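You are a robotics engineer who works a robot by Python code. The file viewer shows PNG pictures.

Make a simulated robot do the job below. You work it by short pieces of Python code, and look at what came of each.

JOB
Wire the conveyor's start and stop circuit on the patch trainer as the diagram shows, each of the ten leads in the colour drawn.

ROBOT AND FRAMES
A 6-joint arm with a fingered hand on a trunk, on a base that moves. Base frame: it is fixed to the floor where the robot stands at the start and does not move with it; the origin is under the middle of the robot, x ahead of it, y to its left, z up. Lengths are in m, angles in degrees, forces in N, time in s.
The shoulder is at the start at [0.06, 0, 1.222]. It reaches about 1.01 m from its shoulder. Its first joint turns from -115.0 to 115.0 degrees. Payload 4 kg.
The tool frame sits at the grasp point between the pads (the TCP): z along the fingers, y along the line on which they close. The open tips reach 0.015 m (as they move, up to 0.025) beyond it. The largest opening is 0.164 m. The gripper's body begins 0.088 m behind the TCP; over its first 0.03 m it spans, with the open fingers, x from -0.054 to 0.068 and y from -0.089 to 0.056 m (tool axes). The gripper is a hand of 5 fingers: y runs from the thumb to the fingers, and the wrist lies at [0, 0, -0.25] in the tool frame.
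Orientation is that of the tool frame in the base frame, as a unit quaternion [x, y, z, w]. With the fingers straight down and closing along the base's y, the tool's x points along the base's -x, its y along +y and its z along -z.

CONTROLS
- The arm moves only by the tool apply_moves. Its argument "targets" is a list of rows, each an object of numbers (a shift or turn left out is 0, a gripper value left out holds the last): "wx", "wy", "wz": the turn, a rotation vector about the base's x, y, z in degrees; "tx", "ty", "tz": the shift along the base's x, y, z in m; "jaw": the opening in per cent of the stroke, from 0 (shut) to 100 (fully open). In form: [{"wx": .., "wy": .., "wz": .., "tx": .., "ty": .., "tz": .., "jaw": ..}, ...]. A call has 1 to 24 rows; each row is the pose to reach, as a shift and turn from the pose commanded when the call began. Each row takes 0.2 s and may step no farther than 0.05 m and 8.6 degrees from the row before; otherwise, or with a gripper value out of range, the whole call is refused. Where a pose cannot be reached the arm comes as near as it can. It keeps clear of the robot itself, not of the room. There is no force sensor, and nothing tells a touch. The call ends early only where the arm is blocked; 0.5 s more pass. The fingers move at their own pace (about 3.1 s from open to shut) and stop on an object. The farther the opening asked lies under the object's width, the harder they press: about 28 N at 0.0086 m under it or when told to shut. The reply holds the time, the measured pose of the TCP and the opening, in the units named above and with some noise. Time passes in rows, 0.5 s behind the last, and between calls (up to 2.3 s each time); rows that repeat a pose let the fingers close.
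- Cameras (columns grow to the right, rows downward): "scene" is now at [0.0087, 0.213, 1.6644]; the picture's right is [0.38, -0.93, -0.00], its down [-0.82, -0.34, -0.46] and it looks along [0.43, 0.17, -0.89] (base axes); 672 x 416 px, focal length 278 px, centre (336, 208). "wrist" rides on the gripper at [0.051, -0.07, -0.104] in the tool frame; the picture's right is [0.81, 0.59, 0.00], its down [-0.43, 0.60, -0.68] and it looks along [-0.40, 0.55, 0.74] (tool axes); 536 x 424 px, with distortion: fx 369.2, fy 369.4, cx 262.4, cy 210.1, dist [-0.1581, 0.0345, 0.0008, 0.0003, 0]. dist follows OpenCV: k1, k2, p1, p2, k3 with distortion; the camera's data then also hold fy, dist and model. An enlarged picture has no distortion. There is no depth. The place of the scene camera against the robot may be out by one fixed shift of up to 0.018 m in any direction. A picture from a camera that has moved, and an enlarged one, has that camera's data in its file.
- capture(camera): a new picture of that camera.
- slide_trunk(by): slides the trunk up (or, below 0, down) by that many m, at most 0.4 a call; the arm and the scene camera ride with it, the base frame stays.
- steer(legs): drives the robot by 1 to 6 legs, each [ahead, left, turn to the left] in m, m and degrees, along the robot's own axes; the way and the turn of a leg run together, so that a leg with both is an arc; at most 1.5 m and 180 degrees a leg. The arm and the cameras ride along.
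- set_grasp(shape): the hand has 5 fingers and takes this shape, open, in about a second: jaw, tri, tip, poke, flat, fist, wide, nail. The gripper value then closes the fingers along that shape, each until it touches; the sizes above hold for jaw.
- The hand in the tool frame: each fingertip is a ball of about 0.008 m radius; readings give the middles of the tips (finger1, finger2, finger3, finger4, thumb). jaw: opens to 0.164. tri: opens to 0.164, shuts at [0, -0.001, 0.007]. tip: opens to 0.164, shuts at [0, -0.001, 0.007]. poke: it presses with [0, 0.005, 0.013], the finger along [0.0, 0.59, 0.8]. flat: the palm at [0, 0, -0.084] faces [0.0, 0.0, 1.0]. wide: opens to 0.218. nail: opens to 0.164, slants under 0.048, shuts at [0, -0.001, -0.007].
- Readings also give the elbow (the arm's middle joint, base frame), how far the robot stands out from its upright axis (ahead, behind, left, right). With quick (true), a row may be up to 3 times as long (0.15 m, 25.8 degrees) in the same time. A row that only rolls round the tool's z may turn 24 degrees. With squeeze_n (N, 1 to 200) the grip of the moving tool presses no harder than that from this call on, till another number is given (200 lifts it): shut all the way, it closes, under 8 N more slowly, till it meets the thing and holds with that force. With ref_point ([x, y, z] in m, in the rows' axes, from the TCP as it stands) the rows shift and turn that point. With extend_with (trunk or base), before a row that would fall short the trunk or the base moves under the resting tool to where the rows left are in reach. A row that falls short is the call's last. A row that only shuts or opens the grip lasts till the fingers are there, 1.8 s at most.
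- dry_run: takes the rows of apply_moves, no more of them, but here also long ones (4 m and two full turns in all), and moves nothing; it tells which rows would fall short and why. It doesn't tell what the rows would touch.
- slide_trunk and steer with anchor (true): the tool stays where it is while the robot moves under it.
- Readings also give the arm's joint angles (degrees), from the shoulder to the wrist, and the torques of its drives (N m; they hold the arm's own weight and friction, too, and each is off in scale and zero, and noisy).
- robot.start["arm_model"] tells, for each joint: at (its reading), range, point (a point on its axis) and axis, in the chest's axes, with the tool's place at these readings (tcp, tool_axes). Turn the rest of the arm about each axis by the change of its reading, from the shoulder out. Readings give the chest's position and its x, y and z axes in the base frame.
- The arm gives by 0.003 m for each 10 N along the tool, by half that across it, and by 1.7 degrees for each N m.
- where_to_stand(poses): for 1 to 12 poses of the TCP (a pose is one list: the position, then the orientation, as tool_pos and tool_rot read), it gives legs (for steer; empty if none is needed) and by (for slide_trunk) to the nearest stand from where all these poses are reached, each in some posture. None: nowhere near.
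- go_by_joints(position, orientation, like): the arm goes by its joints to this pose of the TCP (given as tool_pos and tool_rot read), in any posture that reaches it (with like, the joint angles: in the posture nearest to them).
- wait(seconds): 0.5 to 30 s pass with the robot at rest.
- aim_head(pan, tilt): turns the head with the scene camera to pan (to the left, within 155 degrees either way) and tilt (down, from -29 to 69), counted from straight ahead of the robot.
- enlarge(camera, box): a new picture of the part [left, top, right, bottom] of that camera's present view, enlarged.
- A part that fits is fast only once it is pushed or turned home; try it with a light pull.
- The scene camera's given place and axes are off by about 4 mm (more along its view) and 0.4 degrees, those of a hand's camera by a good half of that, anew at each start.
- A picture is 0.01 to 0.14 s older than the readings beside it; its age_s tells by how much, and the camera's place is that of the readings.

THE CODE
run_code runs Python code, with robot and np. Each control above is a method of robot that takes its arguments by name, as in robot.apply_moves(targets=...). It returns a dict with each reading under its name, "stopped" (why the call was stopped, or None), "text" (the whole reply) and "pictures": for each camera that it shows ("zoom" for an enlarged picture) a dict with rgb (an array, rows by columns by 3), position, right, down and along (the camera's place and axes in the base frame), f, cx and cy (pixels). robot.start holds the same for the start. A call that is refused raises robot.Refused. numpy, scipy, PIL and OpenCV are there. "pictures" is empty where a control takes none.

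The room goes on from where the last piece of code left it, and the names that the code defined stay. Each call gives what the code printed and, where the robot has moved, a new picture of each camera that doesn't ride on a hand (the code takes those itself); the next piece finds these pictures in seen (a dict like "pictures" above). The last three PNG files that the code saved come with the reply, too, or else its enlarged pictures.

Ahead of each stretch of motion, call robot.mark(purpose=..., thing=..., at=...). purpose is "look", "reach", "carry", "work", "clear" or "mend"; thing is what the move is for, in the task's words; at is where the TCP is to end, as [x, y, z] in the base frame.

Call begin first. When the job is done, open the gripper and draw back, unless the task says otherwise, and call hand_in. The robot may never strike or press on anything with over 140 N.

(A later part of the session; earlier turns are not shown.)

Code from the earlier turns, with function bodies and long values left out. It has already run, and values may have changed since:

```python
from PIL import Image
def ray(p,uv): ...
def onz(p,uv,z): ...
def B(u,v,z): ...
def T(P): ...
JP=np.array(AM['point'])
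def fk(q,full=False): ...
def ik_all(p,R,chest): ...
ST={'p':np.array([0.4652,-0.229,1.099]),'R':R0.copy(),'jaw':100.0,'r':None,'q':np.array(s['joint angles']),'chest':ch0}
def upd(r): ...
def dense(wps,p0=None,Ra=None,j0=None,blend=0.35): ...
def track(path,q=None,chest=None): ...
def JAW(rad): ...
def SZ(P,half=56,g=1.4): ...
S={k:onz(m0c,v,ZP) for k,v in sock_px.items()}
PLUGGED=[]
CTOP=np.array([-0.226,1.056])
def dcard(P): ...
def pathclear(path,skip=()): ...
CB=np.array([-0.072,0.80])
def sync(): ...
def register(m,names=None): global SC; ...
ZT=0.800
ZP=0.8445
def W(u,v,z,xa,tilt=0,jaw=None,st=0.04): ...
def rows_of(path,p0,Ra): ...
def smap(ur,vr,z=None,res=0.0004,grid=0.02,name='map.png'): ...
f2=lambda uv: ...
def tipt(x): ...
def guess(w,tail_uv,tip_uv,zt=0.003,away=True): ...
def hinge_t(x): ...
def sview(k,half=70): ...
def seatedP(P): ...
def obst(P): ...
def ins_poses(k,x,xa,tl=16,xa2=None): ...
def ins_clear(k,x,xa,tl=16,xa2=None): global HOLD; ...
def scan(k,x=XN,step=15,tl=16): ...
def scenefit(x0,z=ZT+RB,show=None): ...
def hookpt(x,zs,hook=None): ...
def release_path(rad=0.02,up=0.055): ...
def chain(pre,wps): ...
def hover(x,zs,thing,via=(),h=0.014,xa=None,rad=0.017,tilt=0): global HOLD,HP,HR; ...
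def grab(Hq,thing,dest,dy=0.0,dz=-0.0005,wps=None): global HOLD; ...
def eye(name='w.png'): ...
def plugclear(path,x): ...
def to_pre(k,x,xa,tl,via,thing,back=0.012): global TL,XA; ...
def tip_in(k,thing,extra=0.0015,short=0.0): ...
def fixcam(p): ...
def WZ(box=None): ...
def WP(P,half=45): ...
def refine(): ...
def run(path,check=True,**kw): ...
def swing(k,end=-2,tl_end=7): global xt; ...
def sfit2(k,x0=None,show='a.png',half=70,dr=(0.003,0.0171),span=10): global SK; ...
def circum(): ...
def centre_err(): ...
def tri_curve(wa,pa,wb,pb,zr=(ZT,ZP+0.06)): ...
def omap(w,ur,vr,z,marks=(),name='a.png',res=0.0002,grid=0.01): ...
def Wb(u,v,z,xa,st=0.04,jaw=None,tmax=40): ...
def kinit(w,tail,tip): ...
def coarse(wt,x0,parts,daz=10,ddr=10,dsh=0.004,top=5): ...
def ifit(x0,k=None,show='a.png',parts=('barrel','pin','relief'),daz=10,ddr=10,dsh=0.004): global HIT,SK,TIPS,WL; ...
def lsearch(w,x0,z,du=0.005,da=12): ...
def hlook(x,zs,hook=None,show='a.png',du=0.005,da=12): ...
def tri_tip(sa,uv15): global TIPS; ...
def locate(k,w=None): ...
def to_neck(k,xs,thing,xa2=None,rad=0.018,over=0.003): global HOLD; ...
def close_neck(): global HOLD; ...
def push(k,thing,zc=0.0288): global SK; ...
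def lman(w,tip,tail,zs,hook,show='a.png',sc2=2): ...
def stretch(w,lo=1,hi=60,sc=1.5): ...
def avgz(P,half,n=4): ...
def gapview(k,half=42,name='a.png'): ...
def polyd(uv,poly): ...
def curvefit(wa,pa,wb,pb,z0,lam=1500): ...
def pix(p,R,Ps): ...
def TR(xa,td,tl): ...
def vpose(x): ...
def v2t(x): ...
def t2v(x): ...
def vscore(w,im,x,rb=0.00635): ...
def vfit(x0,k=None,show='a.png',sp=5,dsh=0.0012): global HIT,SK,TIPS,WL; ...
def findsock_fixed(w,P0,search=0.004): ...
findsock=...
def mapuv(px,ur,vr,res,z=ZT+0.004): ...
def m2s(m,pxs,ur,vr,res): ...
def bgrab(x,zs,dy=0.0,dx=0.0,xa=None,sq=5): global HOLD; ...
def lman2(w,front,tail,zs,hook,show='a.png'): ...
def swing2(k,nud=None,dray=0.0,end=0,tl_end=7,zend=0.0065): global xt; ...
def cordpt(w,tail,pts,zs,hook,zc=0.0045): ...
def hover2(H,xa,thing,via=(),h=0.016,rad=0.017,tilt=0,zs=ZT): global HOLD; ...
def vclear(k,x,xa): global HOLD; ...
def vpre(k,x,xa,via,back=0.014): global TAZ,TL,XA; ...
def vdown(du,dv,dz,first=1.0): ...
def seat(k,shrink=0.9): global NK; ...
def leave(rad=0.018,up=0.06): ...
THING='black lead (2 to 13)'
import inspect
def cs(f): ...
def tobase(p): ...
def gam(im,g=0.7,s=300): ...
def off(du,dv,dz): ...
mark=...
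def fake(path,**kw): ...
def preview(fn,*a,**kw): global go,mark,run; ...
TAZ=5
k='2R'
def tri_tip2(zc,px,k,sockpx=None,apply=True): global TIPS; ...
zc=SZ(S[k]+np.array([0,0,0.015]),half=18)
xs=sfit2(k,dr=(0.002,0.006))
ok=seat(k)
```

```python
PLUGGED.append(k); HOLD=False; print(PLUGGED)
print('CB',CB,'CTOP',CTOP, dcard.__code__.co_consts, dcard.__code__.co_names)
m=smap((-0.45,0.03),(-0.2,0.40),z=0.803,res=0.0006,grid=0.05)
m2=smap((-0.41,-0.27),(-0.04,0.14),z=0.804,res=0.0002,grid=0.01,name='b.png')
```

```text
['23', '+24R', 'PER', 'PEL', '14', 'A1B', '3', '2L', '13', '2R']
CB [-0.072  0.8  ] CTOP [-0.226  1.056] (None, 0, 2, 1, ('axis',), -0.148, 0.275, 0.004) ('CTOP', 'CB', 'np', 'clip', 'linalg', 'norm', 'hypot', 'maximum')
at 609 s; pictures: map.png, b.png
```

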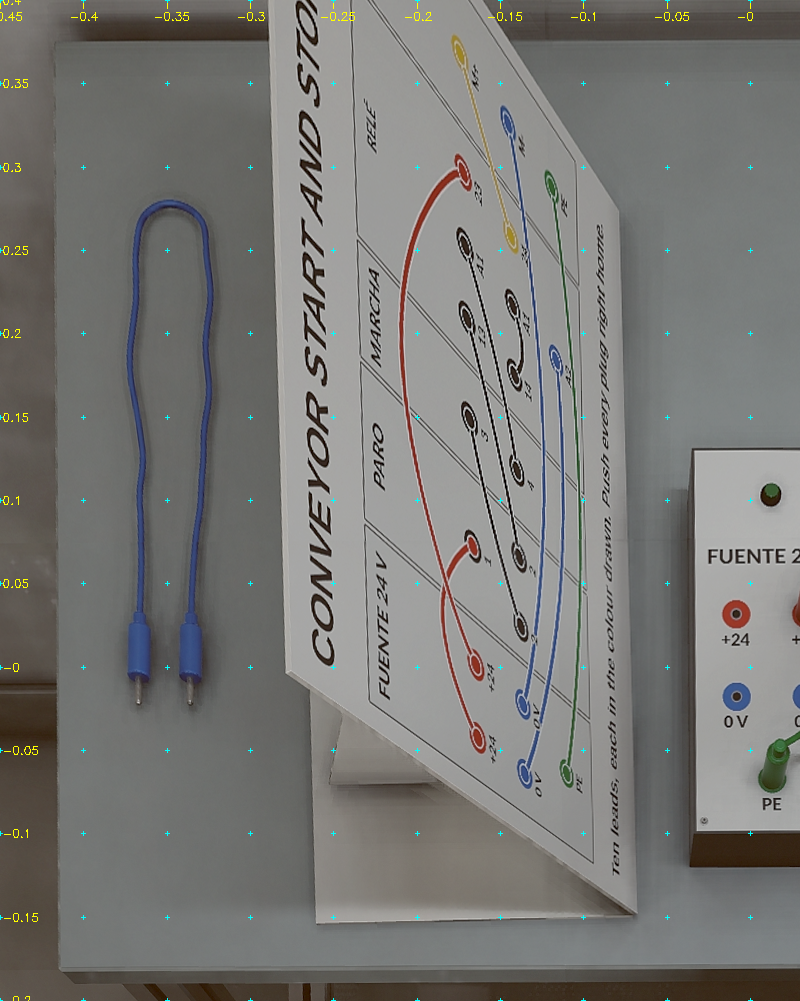

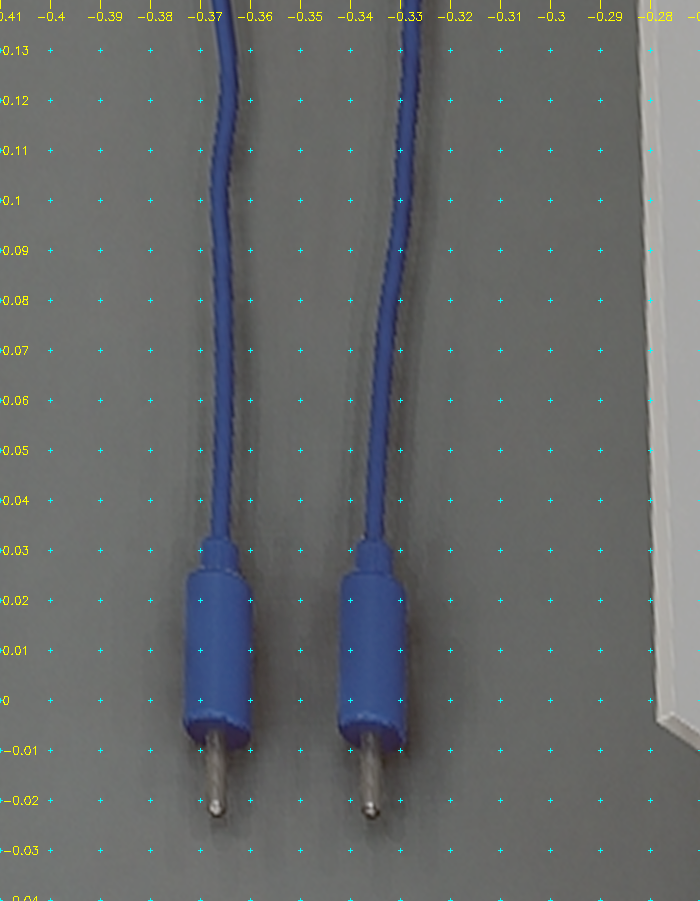

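```python
def scanfree(k,extra=(),xas=range(0,360,10),x=None):
    global PLUGGED,TAZ
    old=list(PLUGGED); PLUGGED.extend([e for e in extra if e not in PLUGGED]); TAZ=0
    out=[]
    try:
        for xa in xas:
            try:
                c=ins_clear(k,np.array([0.0205,-0.005,0.016,48,0.]) if x is None else x,xa,10); out.append((xa,round(c[0][0]*1000,1),c[1]))
            except Exception as e: out.append((xa,None,None))
    finally:
        PLUGGED[:]=old
    print(k,extra,[(a,c) for a,c,m_ in out if c is not None and c>=2.0])
scanfree('0VR'); scanfree('0VL',('0VR','+24L','1')); scanfree('0VL'); scanfree('0VR',('0VL','+24L','1'))
scanfree('+24L',('0VR',)); scanfree('+24L',('0VL',)); scanfree('1',('0VR',))
scanfree('A1T'); scanfree('4'); scanfree('24',('A1T',)); scanfree('24',('A1T','M-')); scanfree('M+',('24','M-')); scanfree('M-'); scanfree('M-',('24','M+')); scanfree('A2',('24','4','M-')); scanfree('A2')
```

```text
0VR () [(0, 7.2), (10, 5.3), (20, 4.7), (30, 6.9), (40, 5.7), (80, 4.7), (90, 12.4), (100, 11.5), (110, 6.6), (120, 2.8), (140, 2.4), (150, 4.4), (160, 6.0), (170, 9.6), (180, 9.3), (240, 7.3), (250, 7.4), (260, 5.6), (270, 5.7), (280, 7.7), (290, 9.7), (300, 7.4), (310, 5.5)]
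0VL ('0VR', '+24L', '1') [(80, 4.7), (90, 9.1), (100, 8.3), (110, 3.2), (210, 3.8), (230, 3.6), (240, 6.5), (280, 3.1), (290, 7.5), (300, 11.6), (310, 6.3)]
0VL () [(60, 4.8), (70, 5.3), (80, 8.4), (90, 11.8), (100, 11.2), (110, 11.9), (120, 10.2), (210, 6.1), (220, 13.3), (230, 14.9), (240, 8.8), (280, 3.1), (290, 10.3), (300, 18.6), (310, 17.5), (320, 16.7), (330, 2.8)]
0VR ('0VL', '+24L', '1') [(0, 4.7), (30, 5.4), (40, 5.7), (120, 2.8), (170, 5.7), (180, 9.3), (260, 4.8), (270, 5.7), (280, 7.7), (290, 3.2)]
+24L ('0VR',) [(80, 4.8), (90, 9.1), (100, 8.3), (200, 6.9), (210, 11.7), (220, 13.7), (230, 9.5), (240, 6.6), (250, 3.3), (300, 4.6)]
+24L ('0VL',) [(80, 4.8), (90, 9.1), (100, 8.3), (200, 6.9), (210, 11.7), (220, 5.7), (280, 4.0), (290, 7.5), (300, 5.9)]
1 ('0VR',) [(0, 8.2), (10, 5.4), (20, 4.7), (30, 5.0), (40, 7.7), (60, 2.3), (80, 8.5), (90, 11.8), (100, 11.2), (110, 11.9), (120, 11.6), (130, 13.2), (140, 7.5), (150, 2.0), (170, 4.1), (180, 3.2), (240, 5.0), (280, 3.1), (290, 9.8), (300, 7.5), (310, 7.5), (320, 7.4), (330, 3.6), (350, 3.8)]
A1T () [(0, 4.6), (30, 3.7), (40, 2.3), (100, 3.9), (110, 3.2), (180, 4.7), (190, 4.9), (220, 3.8), (280, 4.0), (290, 3.1), (350, 5.7)]
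4 () [(0, 7.2), (30, 3.6), (40, 5.7), (80, 4.7), (90, 9.5), (100, 11.5), (110, 12.6), (120, 8.9), (130, 6.1), (180, 12.3), (210, 3.8), (220, 2.4), (230, 3.6), (240, 6.5), (250, 5.0), (260, 10.8), (270, 11.2), (280, 6.3), (290, 5.1), (300, 5.4), (310, 4.0)]
24 ('A1T',) [(0, 4.8), (10, 3.8), (30, 8.3), (40, 5.6), (120, 2.3), (180, 12.1), (190, 12.9), (200, 7.6), (210, 3.7), (220, 2.3), (260, 4.8), (270, 9.1), (280, 8.3), (290, 3.2), (330, 2.4)]
24 ('A1T', 'M-') [(0, 4.8), (10, 3.8), (30, 8.3), (40, 5.6), (120, 2.3), (180, 12.1), (190, 12.9), (200, 7.6), (210, 3.7), (220, 2.3), (260, 4.8), (270, 9.1), (280, 8.3), (290, 3.2), (330, 2.0)]
M+ ('24', 'M-') [(0, 11.8), (10, 12.8), (20, 7.5), (30, 3.7), (90, 7.5), (120, 3.0), (140, 7.5), (150, 2.0), (170, 4.1), (210, 5.5), (220, 5.6), (270, 11.2), (280, 4.3), (290, 2.6), (300, 6.8), (310, 7.9), (320, 5.0), (330, 4.3)]
M- () [(0, 14.3), (30, 3.7), (40, 2.3), (50, 3.5), (60, 4.8), (80, 2.1), (90, 11.0), (100, 11.6), (110, 9.2), (140, 7.7), (150, 8.3), (170, 4.6), (180, 7.0), (190, 9.0), (200, 12.4), (210, 13.2), (220, 5.6), (260, 4.7), (270, 10.4), (300, 2.5), (310, 7.9), (320, 5.0), (330, 4.3), (350, 3.9)]
M- ('24', 'M+') [(0, 7.1), (30, 3.7), (40, 2.3), (80, 2.1), (90, 11.0), (100, 11.6), (110, 9.2), (140, 5.0), (150, 2.0), (170, 4.1), (180, 7.0), (190, 9.0), (200, 7.5), (210, 3.7), (220, 2.3), (260, 4.7), (270, 10.4), (300, 2.5), (310, 7.9), (320, 5.0), (330, 4.3), (350, 3.9)]
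A2 ('24', '4', 'M-') [(40, 2.3), (80, 4.7), (120, 4.5), (150, 4.3), (160, 5.9), (170, 9.5), (180, 13.0), (210, 3.7), (230, 3.6), (240, 7.3), (250, 10.6), (280, 11.3), (290, 13.6), (300, 4.1), (330, 3.6)]
A2 () [(0, 7.1), (10, 9.0), (20, 12.5), (30, 13.3), (40, 2.3), (80, 4.7), (120, 4.5), (130, 7.9), (140, 5.0), (150, 4.3), (160, 5.9), (170, 9.5), (180, 14.3), (210, 3.7), (220, 2.3), (230, 3.6), (240, 7.3), (250, 10.6), (280, 11.3), (290, 13.6), (300, 4.1), (330, 3.6), (350, 4.5)]
at 609 s; pictures: none, as the robot has not moved
```

```python
THING='blue lead (0 V to M-)'; k='0VR'
pre=leave()
Hb=(-0.3662,0.054)
path=chain(pre,[W(0.07,-0.035,1.03,270,0,JAW(0.016),0.04),Wb(-0.06,-0.01,1.135,268,st=0.045),Wb(-0.30,0.04,1.145,264,st=0.045),Wb(-0.372,0.054,1.07,262,st=0.04),
                W(Hb[0],Hb[1],0.87,262,0,None,0.04),W(Hb[0],Hb[1],0.817,262,0,None,0.018)])
qs,mx,mg=track(path)
print(len(path),mx,mg,pathclear(path[len(pre):],skip=('bench',)))
def armpts(q,chest=None):
    pass
print(np.round(qs[-1]), np.round(qs[-8]))
d=robot.dry_run(targets=rows_of([path[-1]],ST['p'],ST['R'])) if False else None
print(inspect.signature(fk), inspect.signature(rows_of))
print(np.round(JP,3))
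```

```text
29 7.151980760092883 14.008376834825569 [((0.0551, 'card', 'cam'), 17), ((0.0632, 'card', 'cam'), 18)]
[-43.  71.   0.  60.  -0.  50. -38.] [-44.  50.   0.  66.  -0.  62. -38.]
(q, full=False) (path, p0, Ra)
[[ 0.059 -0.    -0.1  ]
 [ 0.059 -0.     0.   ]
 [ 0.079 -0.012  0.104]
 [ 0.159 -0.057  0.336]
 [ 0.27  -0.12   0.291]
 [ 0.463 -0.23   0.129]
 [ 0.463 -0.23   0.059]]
at 609 s; pictures: none, as the robot has not moved
```

```python
mark('reach',THING,path[-1][0]); run(path)
w=WZ(); Image.fromarray(gam(w['rgb'],0.8,280)).resize((1072,848),Image.BICUBIC).save('w.png')
m=smap((-0.06,0.44),(-0.2,0.2),z=ZP,res=0.0005)
```

```text
t 616.0 err mm [-0.1 -1.1 -0.9] deg 0.31 w 0.0169 q [-43  70  62   0  48 -39]
at 616 s; pictures: scene, w.png, map.png
```

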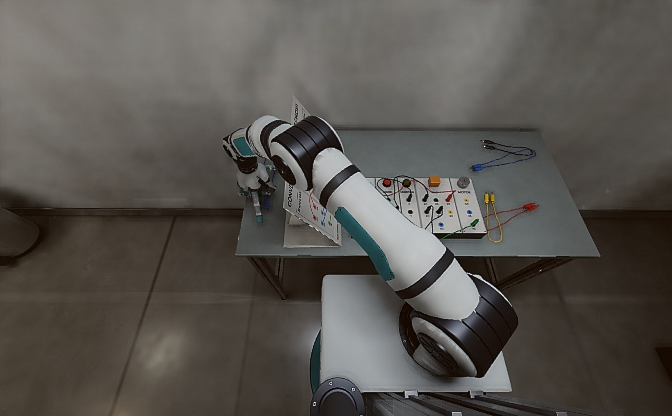

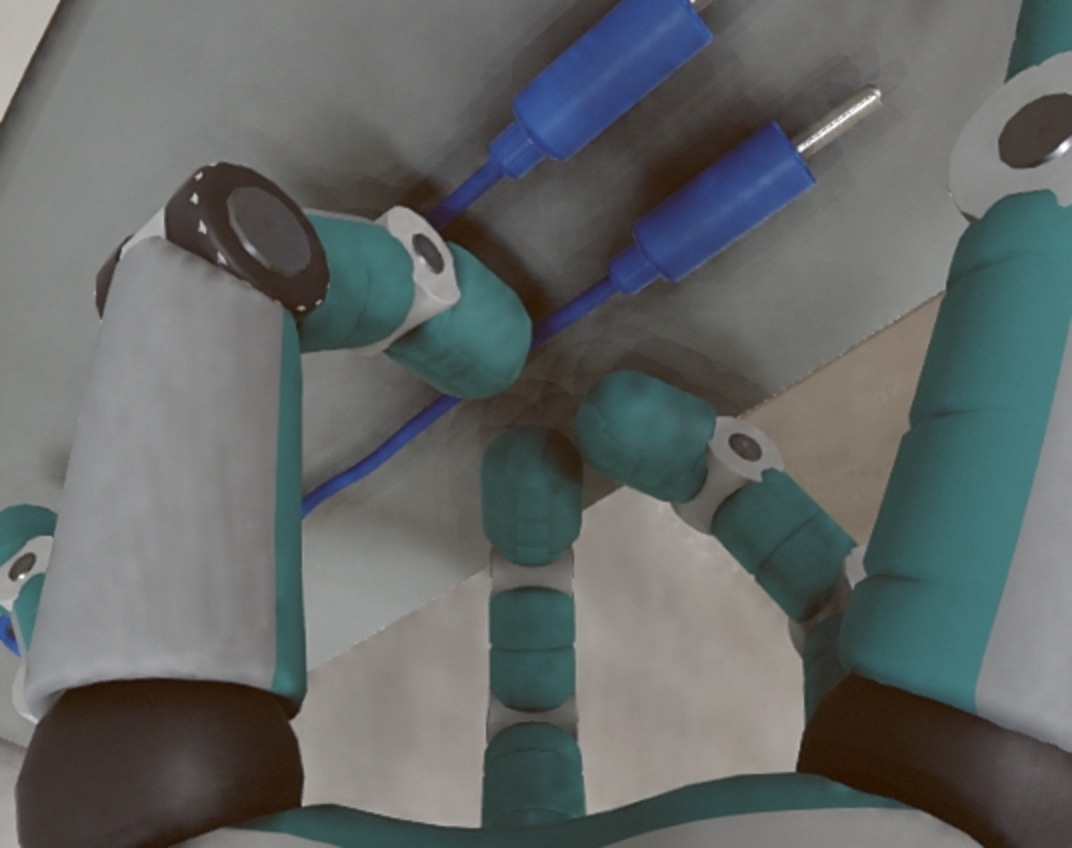

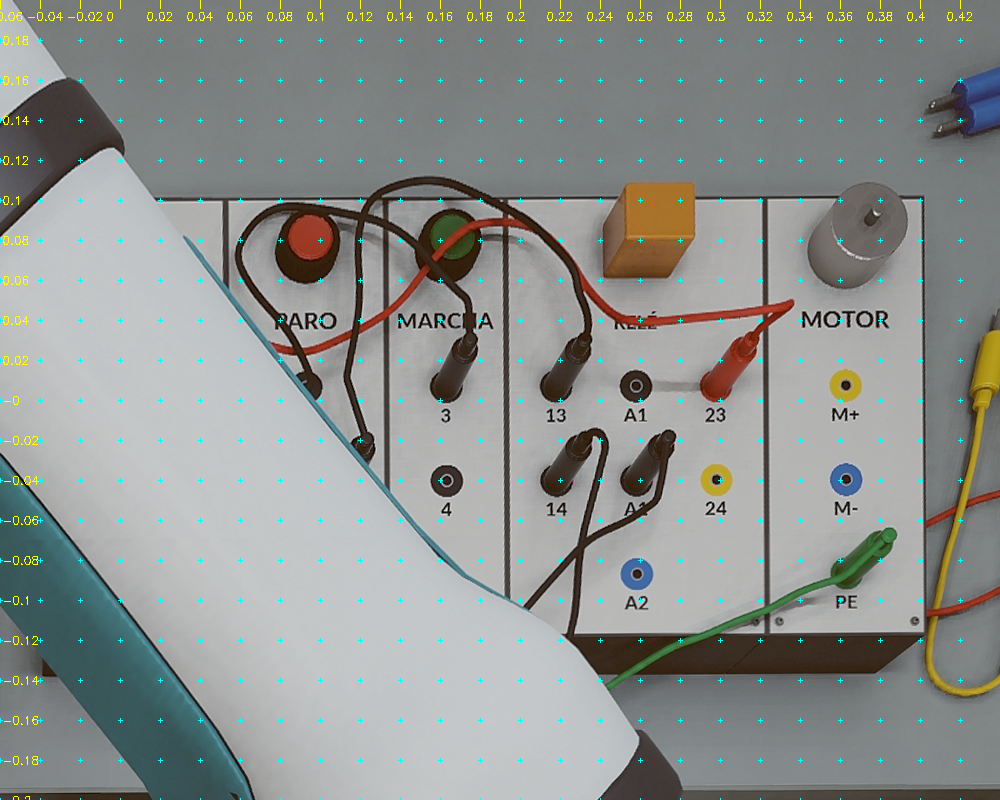

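```python
xg,Hq=lman(w,(880,92),(615,283),ZT,0.0305)
for (u_,v_,z_) in [(-0.362,0.07,1.0),(-0.355,0.06,1.2),(-0.35,0.04,1.32),(-0.345,0.03,1.42),(-0.15,0.08,1.42),(0.05,0.15,1.42),(0.24,0.24,1.42)]:
    e=Wb(u_,v_,z_,262); tl=np.degrees(np.arccos(-e[1][2,2])); so=ik_all(e[0],e[1],ST['chest'])
    print((u_,v_,z_),'tilt %.0f'%tl, [np.round(q_).tolist() for q_ in so][:1] if isinstance(so,list) else so)
```

```text
len 53.7
plug [ -0.3649   0.0084 -91.0304] [ -0.3648   0.0087 -90.9755] sc 0.56 hook in tool [-1.9 -2.1 13.1] rear in tool [28.3 -5.7  9.9]
(-0.362, 0.07, 1.0) tilt 0 [[-42.0, 53.0, 0.0, 64.0, 0.0, 63.0, -40.0]]
(-0.355, 0.06, 1.2) tilt 10 [[-42.0, 33.0, 0.0, 70.0, 0.0, 68.0, -39.0]]
(-0.35, 0.04, 1.32) tilt 20 [[-43.0, 20.0, 0.0, 72.0, 0.0, 67.0, -39.0]]
(-0.345, 0.03, 1.42) tilt 30 [[-43.0, 13.0, 0.0, 71.0, 0.0, 66.0, -38.0]]
(-0.15, 0.08, 1.42) tilt 28 [[-25.0, 2.0, 0.0, 83.0, 0.0, 66.0, -56.0]]
(0.05, 0.15, 1.42) tilt 28 [[-4.0, 5.0, 0.0, 80.0, 0.0, 67.0, -77.0]]
(0.24, 0.24, 1.42) tilt 32 [[12.0, 21.0, 0.0, 61.0, 0.0, 66.0, -94.0]]
at 616 s; pictures: a.png
```

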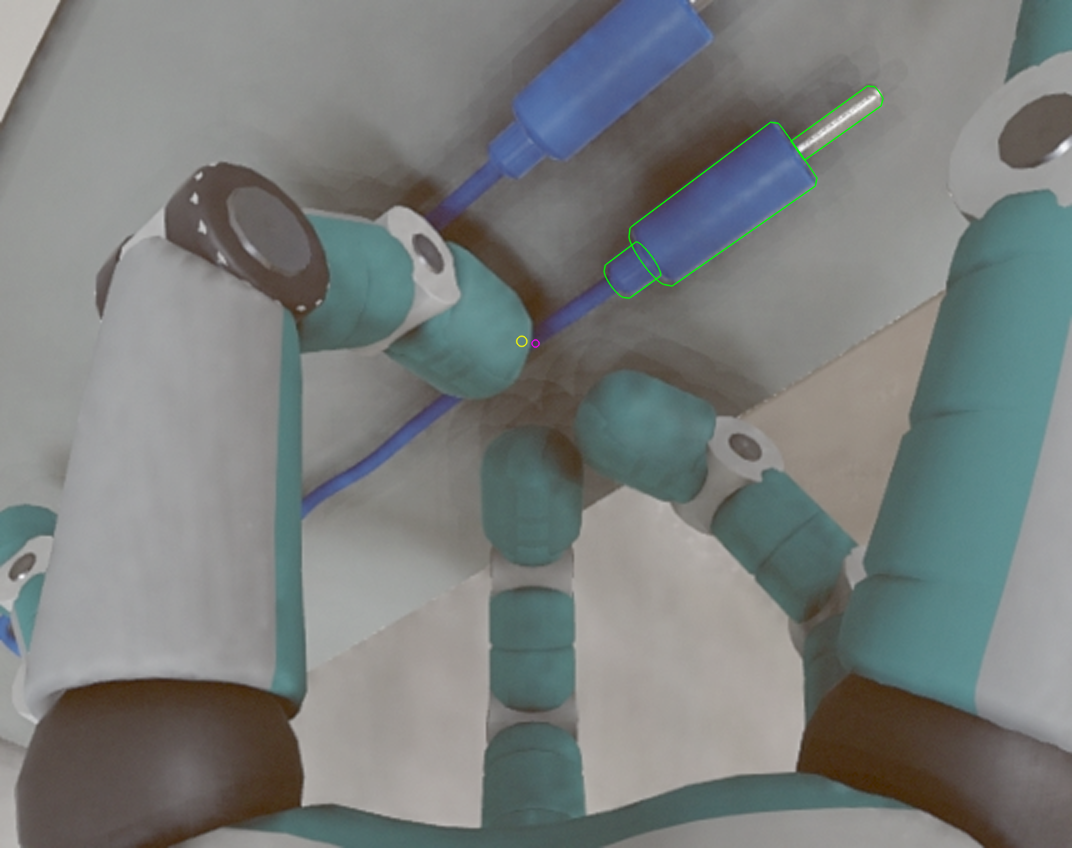

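```python
wps=[Wb(-0.364,0.07,0.95,262,st=0.03),Wb(-0.36,0.08,1.13,262,st=0.035)]
pth=dense(wps,p0=B(-0.364,0.054,0.843)); print(track(pth)[1:],pathclear(pth,skip=('bench',)))
grab(Hq,THING,wps[-1][0],wps=wps)
w=eye()
zc=SZ(B(-0.35,0.08,0.95),half=80); Image.fromarray(gam(zc['rgb'])).save('b.png')
```

```text
(np.float64(6.0855989564634925), np.float64(13.640034476258819)) [((0.0523, 'card', 'cam'), 3), ((0.0528, 'card', 'cam'), 2)]
t 618.2 err mm [ 0.6 -1.5  2.2] deg 0.30 w 0.0001 q [-43  71  61   0  48 -39]
tips r [116.6   7.2   7.  116.3   6.9] az [ -18.2   49.5  144.9 -162.   -91.7] z [ -8.7  -3.   -4.1 -10.8  -4.5] tcp [-0.3633  0.0541  0.8047] tq [-0.46, -36.54, -0.38, -7.47]
t 621.7 err mm [-0.6 -0.   3.7] deg 0.58 w 0.0001 q [-42  42  64   0  68 -40]
at 625 s; pictures: scene, w.png, b.png
```

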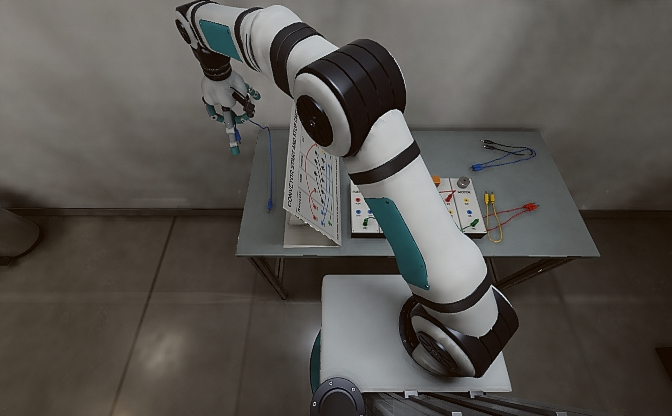

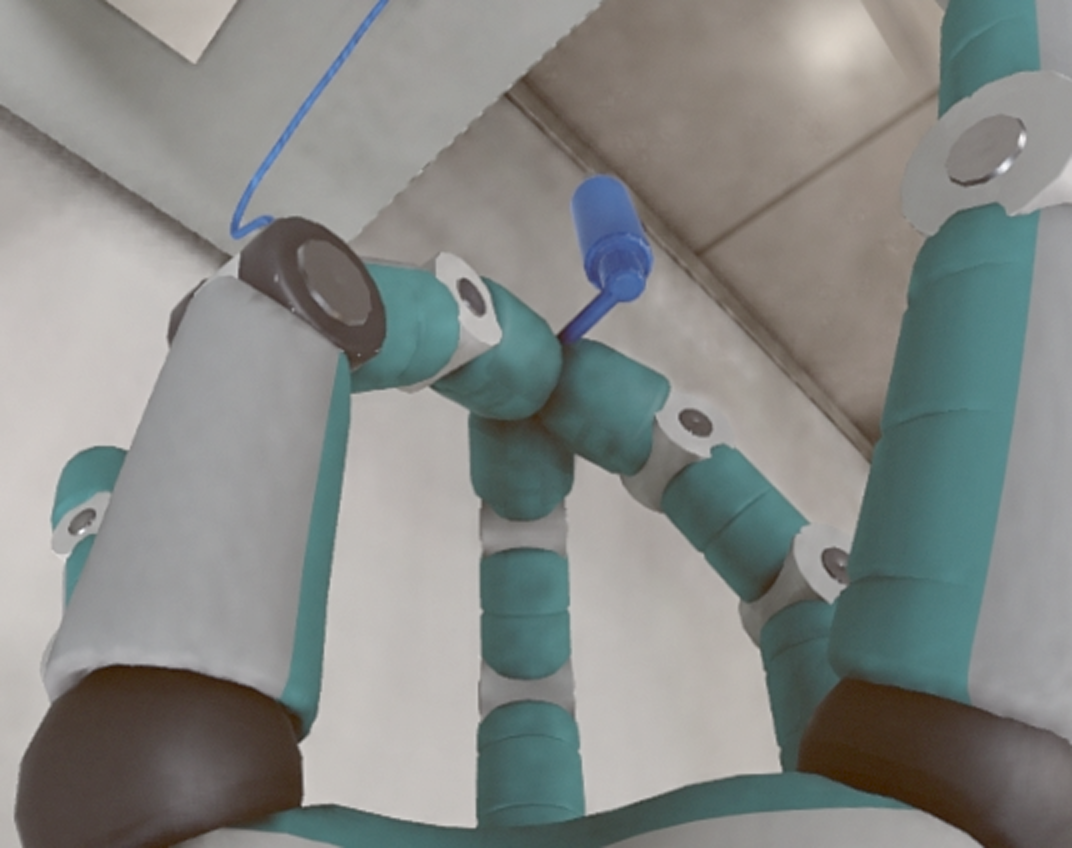

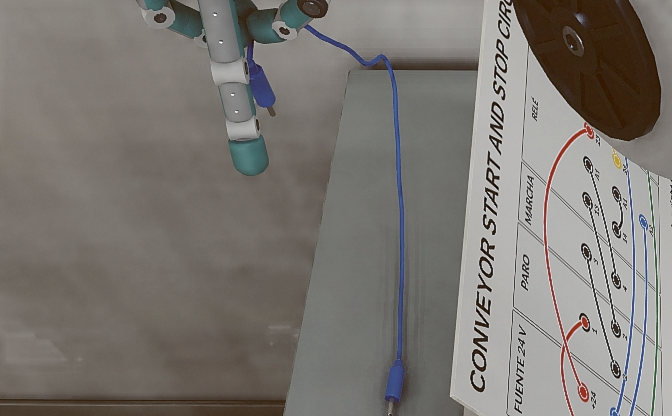

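```python
wps=[Wb(-0.352,0.06,1.25,262,st=0.035),Wb(-0.346,0.035,1.34,262,st=0.025),Wb(-0.345,0.03,1.42,262,st=0.025)]
path=dense(wps); print(len(path),track(path)[1:])
mark('carry',THING,B(-0.345,0.03,1.64)); run(path)
print(ST['r']['trunk travel left (down, up)'])
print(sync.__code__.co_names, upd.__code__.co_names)
zc=robot.capture(camera='scene')['pictures']['scene']
Image.fromarray(gam(zc['rgb'],0.8,280)).resize((1344,832),Image.BICUBIC).save('b.png')
w=eye()
```

```text
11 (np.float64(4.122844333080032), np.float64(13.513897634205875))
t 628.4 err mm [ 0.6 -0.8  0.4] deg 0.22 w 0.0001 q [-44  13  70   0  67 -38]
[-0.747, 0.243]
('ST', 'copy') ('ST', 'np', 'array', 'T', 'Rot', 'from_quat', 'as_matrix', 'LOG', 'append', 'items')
at 631 s; pictures: scene, b.png, w.png
```

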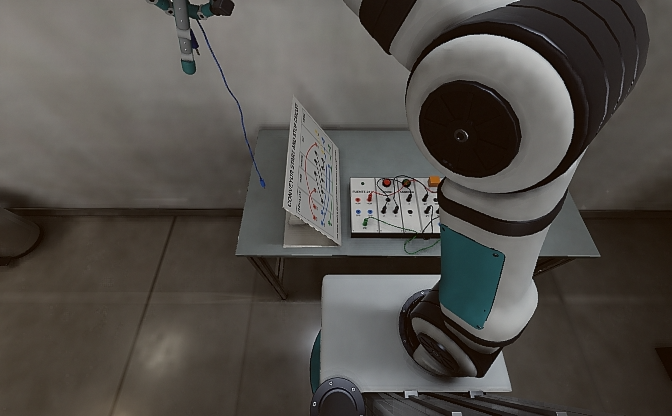

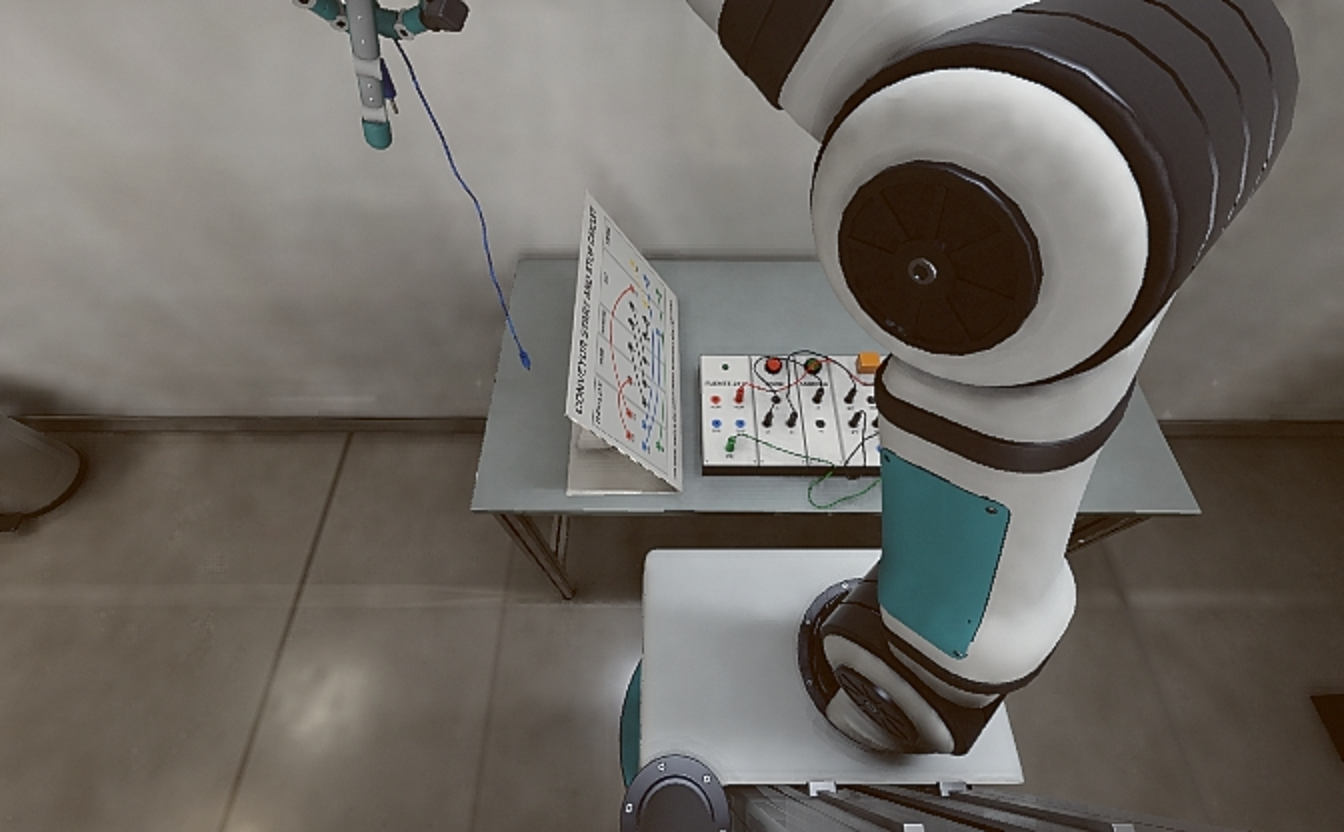

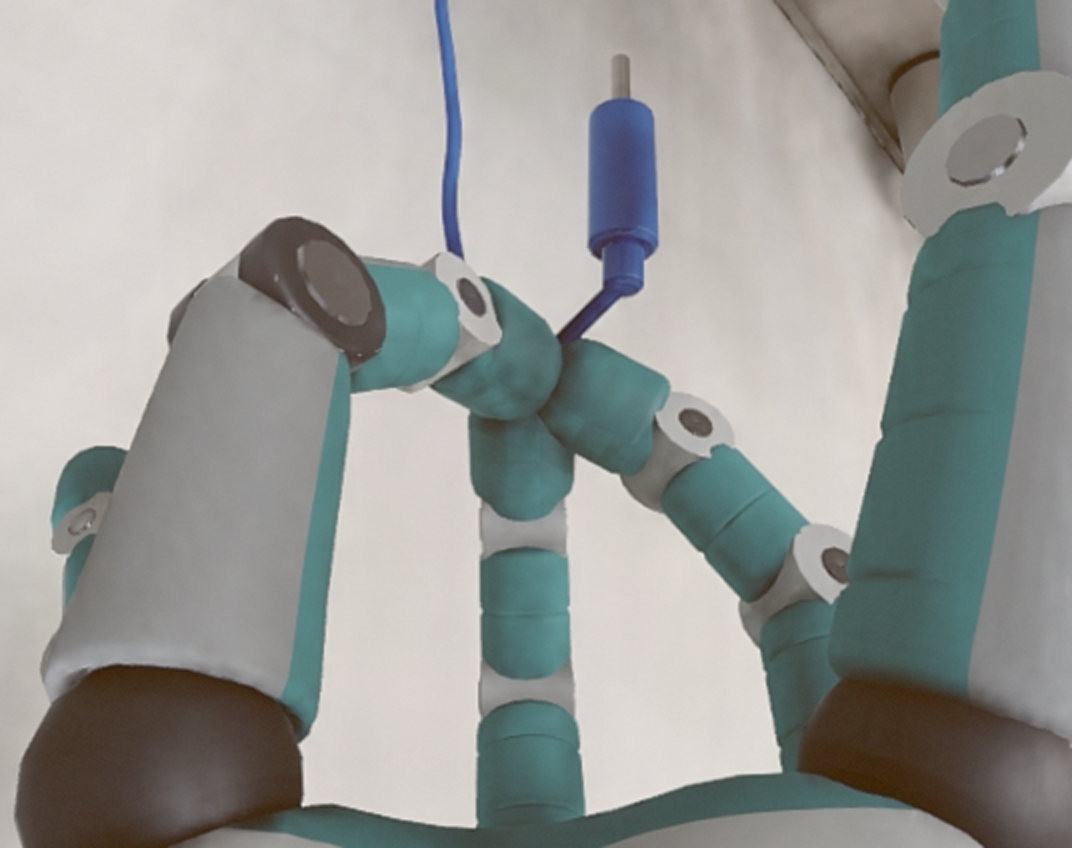

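```python
mark('carry',THING,B(0.29,0.26,1.42))
r=robot.slide_trunk(by=0.235); upd(r); sync()
print(T(ST['p']), ST['chest'][0], r['stopped'])
zt_=T(ST['p'])[2]
zc=robot.capture(camera='scene')['pictures']['scene']
Image.fromarray(gam(zc['rgb'],0.8,280)).resize((1344,832),Image.BICUBIC).save('b.png')
wps=[Wb(-0.31,0.04,zt_,260,st=0.015),Wb(-0.1,0.09,zt_,240,st=0.035),Wb(0.12,0.18,zt_,212,st=0.035),Wb(0.255,0.245,zt_,193,st=0.035),Wb(0.29,0.26,zt_,190,st=0.015)]
path=dense(wps); print(len(path),track(path)[1:],pathclear(path))
```

```text
[-0.3444  0.0295  1.6556] [0.1295 0.1981 1.4532] None
23 (np.float64(4.004859218122526), np.float64(12.71624030216961)) [((0.0974, 'wall', 'f126'), 22), ((0.1019, 'wall', 'f126'), 21)]
at 636 s; pictures: scene, b.png
```

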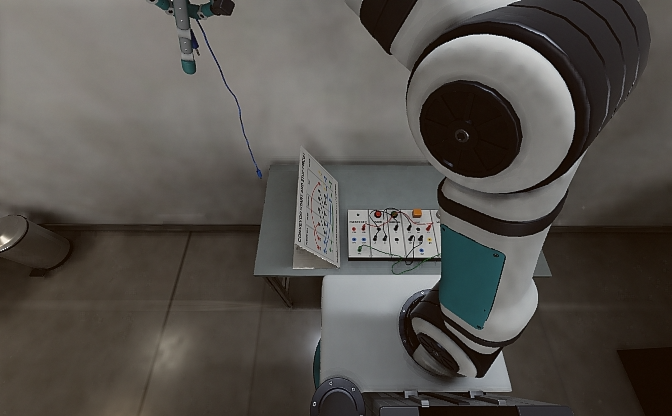

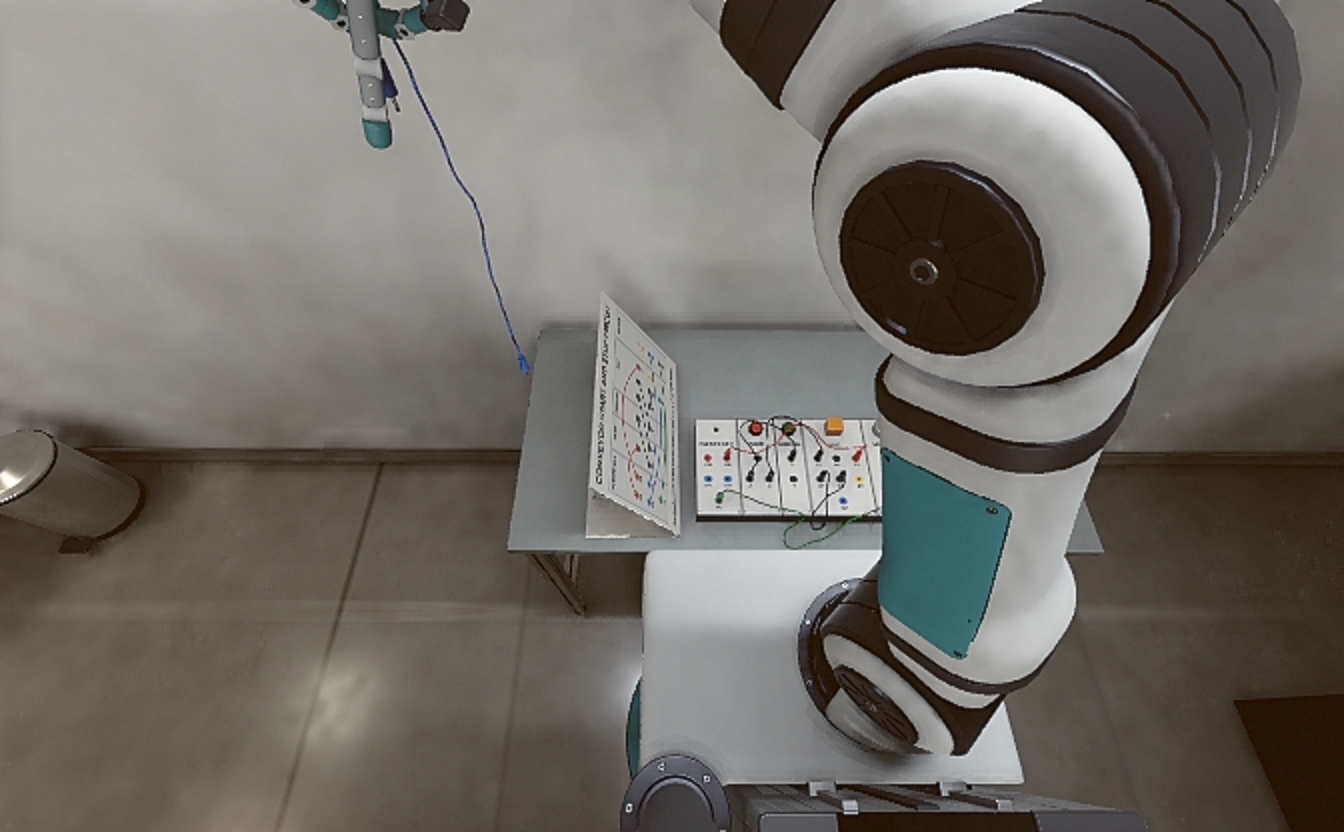

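```python
o,d=ray(zc,(263.5,187.5)); 
for z_ in (1.05,1.08,1.1,1.12): print(z_,np.round(T(o+d*(z_-o[2])/d[2]),3))
tipz=[z_ for z_ in np.arange(1.0,1.2,0.002) if abs(T(o+d*(z_-o[2])/d[2])[0]+0.345)<0.002]; print(tipz)
if min(tipz)>1.07:
    run(path)
    r=robot.slide_trunk(by=-0.235); upd(r); sync()
    print(T(ST['p']), ST['chest'][0], r['stopped'])
    w=eye()
```

```text
1.05 [-0.353  0.095  1.05 ]
1.08 [-0.344  0.075  1.08 ]
1.1 [-0.338  0.061  1.1  ]
1.12 [-0.331  0.048  1.12 ]
[np.float64(1.072), np.float64(1.074), np.float64(1.076), np.float64(1.078), np.float64(1.08), np.float64(1.082)]
t 644.1 err mm [-2.4  0.6 -0.3] deg 0.25 w 0.0001 q [ 15  25  54   0  66 -25]
[0.2869 0.2605 1.4218] [0.1299 0.1958 1.2193] None
at 649 s; pictures: scene, w.png
```

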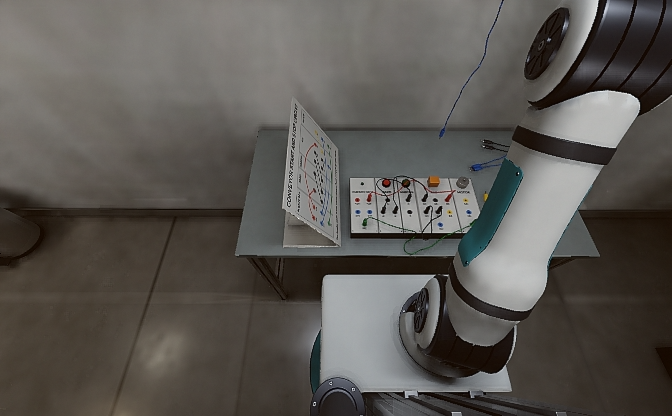

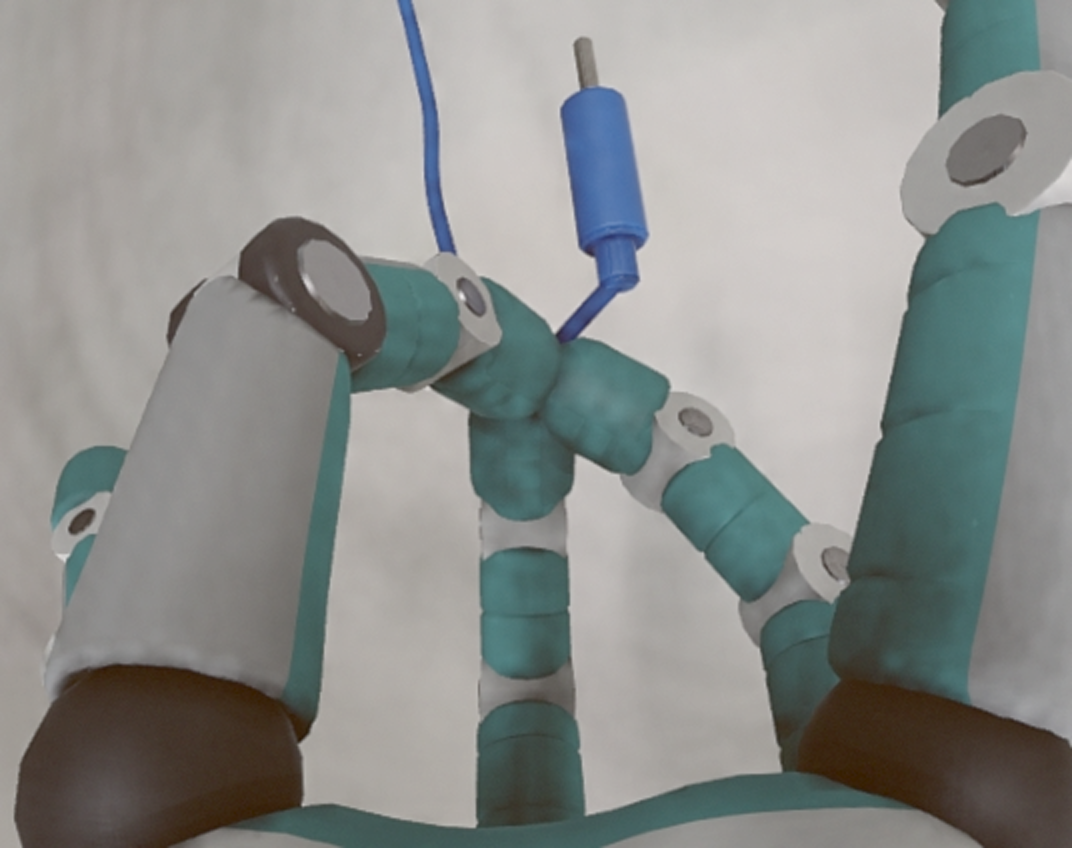

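```python
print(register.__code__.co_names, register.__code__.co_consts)
zc=SZ(B(0.30,0.25,0.87),half=40); Image.fromarray(gam(zc['rgb'])).save('b.png')
sc0=seen['scene']
zk=SZ(S['4'],half=50)
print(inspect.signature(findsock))
for kk in ('4','A1T','A2','24','0VR','+24L','0VL','M-'):
    zk=SZ(S[kk],half=14)
    try:
        f_=findsock(zk,S[kk]); print(kk,np.round((T(f_[0])-T(S[kk]))*1000,1),f_[1:])
    except Exception as e: print(kk,e)
rgb=zc['rgb'].astype(int); bl=(rgb[...,2]>rgb[...,0]*1.5+5)
ys,xs_=np.nonzero(bl[:,:520]); i=np.argmax(ys); print(xs_[i],ys[i],[np.round(T(onz(zc,(xs_[i],ys[i]),z_)),3) for z_ in (0.86,0.875,0.89)])
```

```text
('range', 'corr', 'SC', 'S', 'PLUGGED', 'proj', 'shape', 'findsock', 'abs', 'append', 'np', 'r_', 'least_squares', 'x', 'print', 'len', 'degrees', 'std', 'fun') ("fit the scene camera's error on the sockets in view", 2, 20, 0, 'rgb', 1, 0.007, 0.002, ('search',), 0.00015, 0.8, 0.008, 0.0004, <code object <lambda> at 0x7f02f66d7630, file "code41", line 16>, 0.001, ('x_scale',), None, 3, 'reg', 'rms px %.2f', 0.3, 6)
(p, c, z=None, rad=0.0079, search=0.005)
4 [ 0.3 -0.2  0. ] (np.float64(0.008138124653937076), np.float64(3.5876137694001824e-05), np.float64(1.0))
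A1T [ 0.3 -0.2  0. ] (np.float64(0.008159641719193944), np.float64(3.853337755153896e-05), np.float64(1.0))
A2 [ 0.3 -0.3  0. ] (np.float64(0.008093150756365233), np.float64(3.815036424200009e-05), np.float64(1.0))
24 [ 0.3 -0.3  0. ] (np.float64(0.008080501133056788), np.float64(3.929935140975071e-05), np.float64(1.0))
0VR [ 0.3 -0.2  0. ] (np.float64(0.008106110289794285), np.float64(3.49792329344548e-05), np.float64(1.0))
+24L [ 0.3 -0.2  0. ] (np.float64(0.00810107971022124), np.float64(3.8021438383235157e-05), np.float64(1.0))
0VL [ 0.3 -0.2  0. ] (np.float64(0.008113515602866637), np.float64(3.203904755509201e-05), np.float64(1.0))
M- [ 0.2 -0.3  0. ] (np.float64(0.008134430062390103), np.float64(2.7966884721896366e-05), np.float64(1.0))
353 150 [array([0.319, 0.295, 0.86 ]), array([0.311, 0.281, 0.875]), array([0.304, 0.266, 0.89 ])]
at 654 s; pictures: b.png
```

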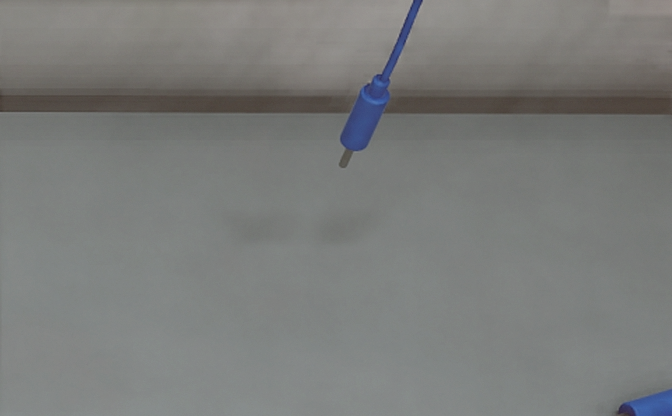

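```python
wps=[Wb(0.28,0.25,1.372,188,st=0.018),Wb(0.25,0.205,1.315,180,st=0.025),Wb(0.17,0.08,1.21,158,st=0.035),Wb(0.08,-0.03,1.08,128,st=0.035),W(0.04,-0.068,0.985,104,0,None,0.03)]
path=dense(wps); print(len(path),track(path)[1:],pathclear(path))
mark('carry',THING,wps[-1][0]); run(path)
w=eye()
m=smap((-0.06,0.48),(-0.2,0.36),z=0.81,res=0.0006)
```

```text
21 (np.float64(8.167463868111042), np.float64(12.674899608104838)) [((0.0891, 'plug PEL', 'tip270'), 20), ((0.0985, 'wall', 'f126'), 0)]
t 659.5 err mm [-0.8 -0.1 -1.8] deg 0.42 w 0.0001 q [ -9  13 134   0  32  85]
at 664 s; pictures: scene, w.png, map.png
```

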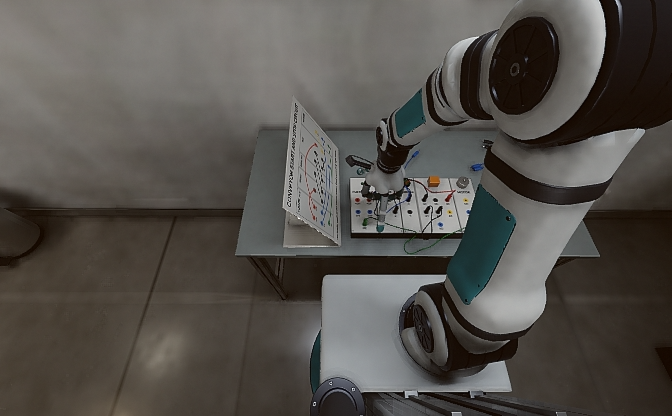

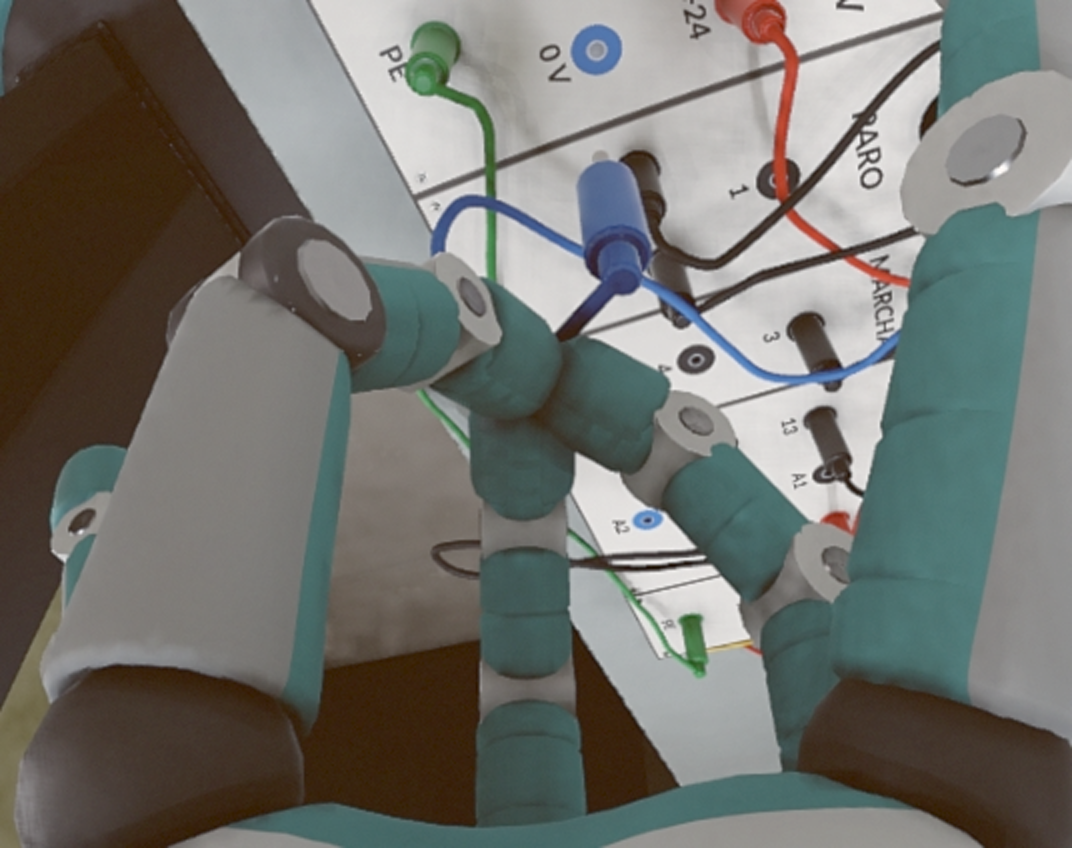

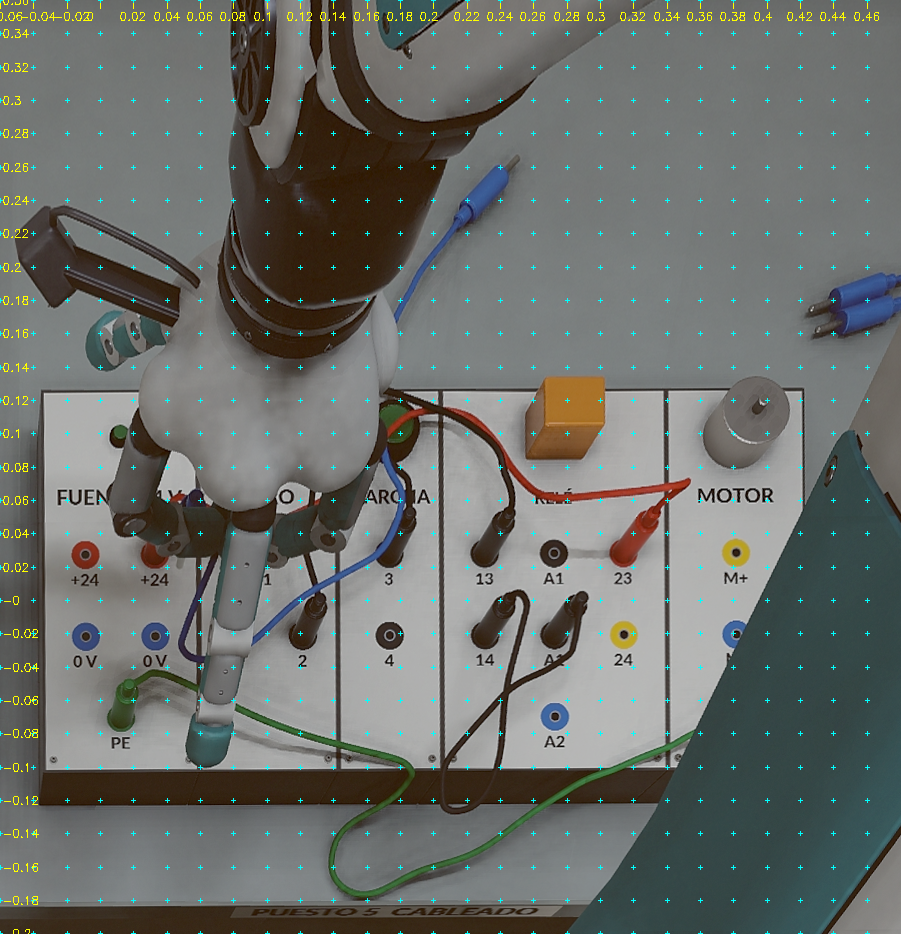

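```python
xt=vfit(guess(w,f2((622,281)),f2((600,157)),0.010,True),sp=6)
for xa in (85,90,95,100,105,110): print(xa,vclear(k,xt,xa))
```

```text
tail [23.  -6.   6.7] droop,az [  88.2 -175.3] sc 1.38 lean 1.6 dir -78
85 ((0.0115, 'plug 2L', 'f54', 5), 16)
90 ((0.0112, 'plug 2L', 'f54', 1), 16)
95 ((0.0107, 'plug 2L', 'f54', 1), 16)
100 ((0.0091, 'plug 2L', 'f126', 5), 16)
105 ((0.0066, 'plug 2L', 'f126', 5), 16)
110 ((0.0044, 'plug 2L', 'f126', 5), 16)
at 664 s; pictures: a.png
```

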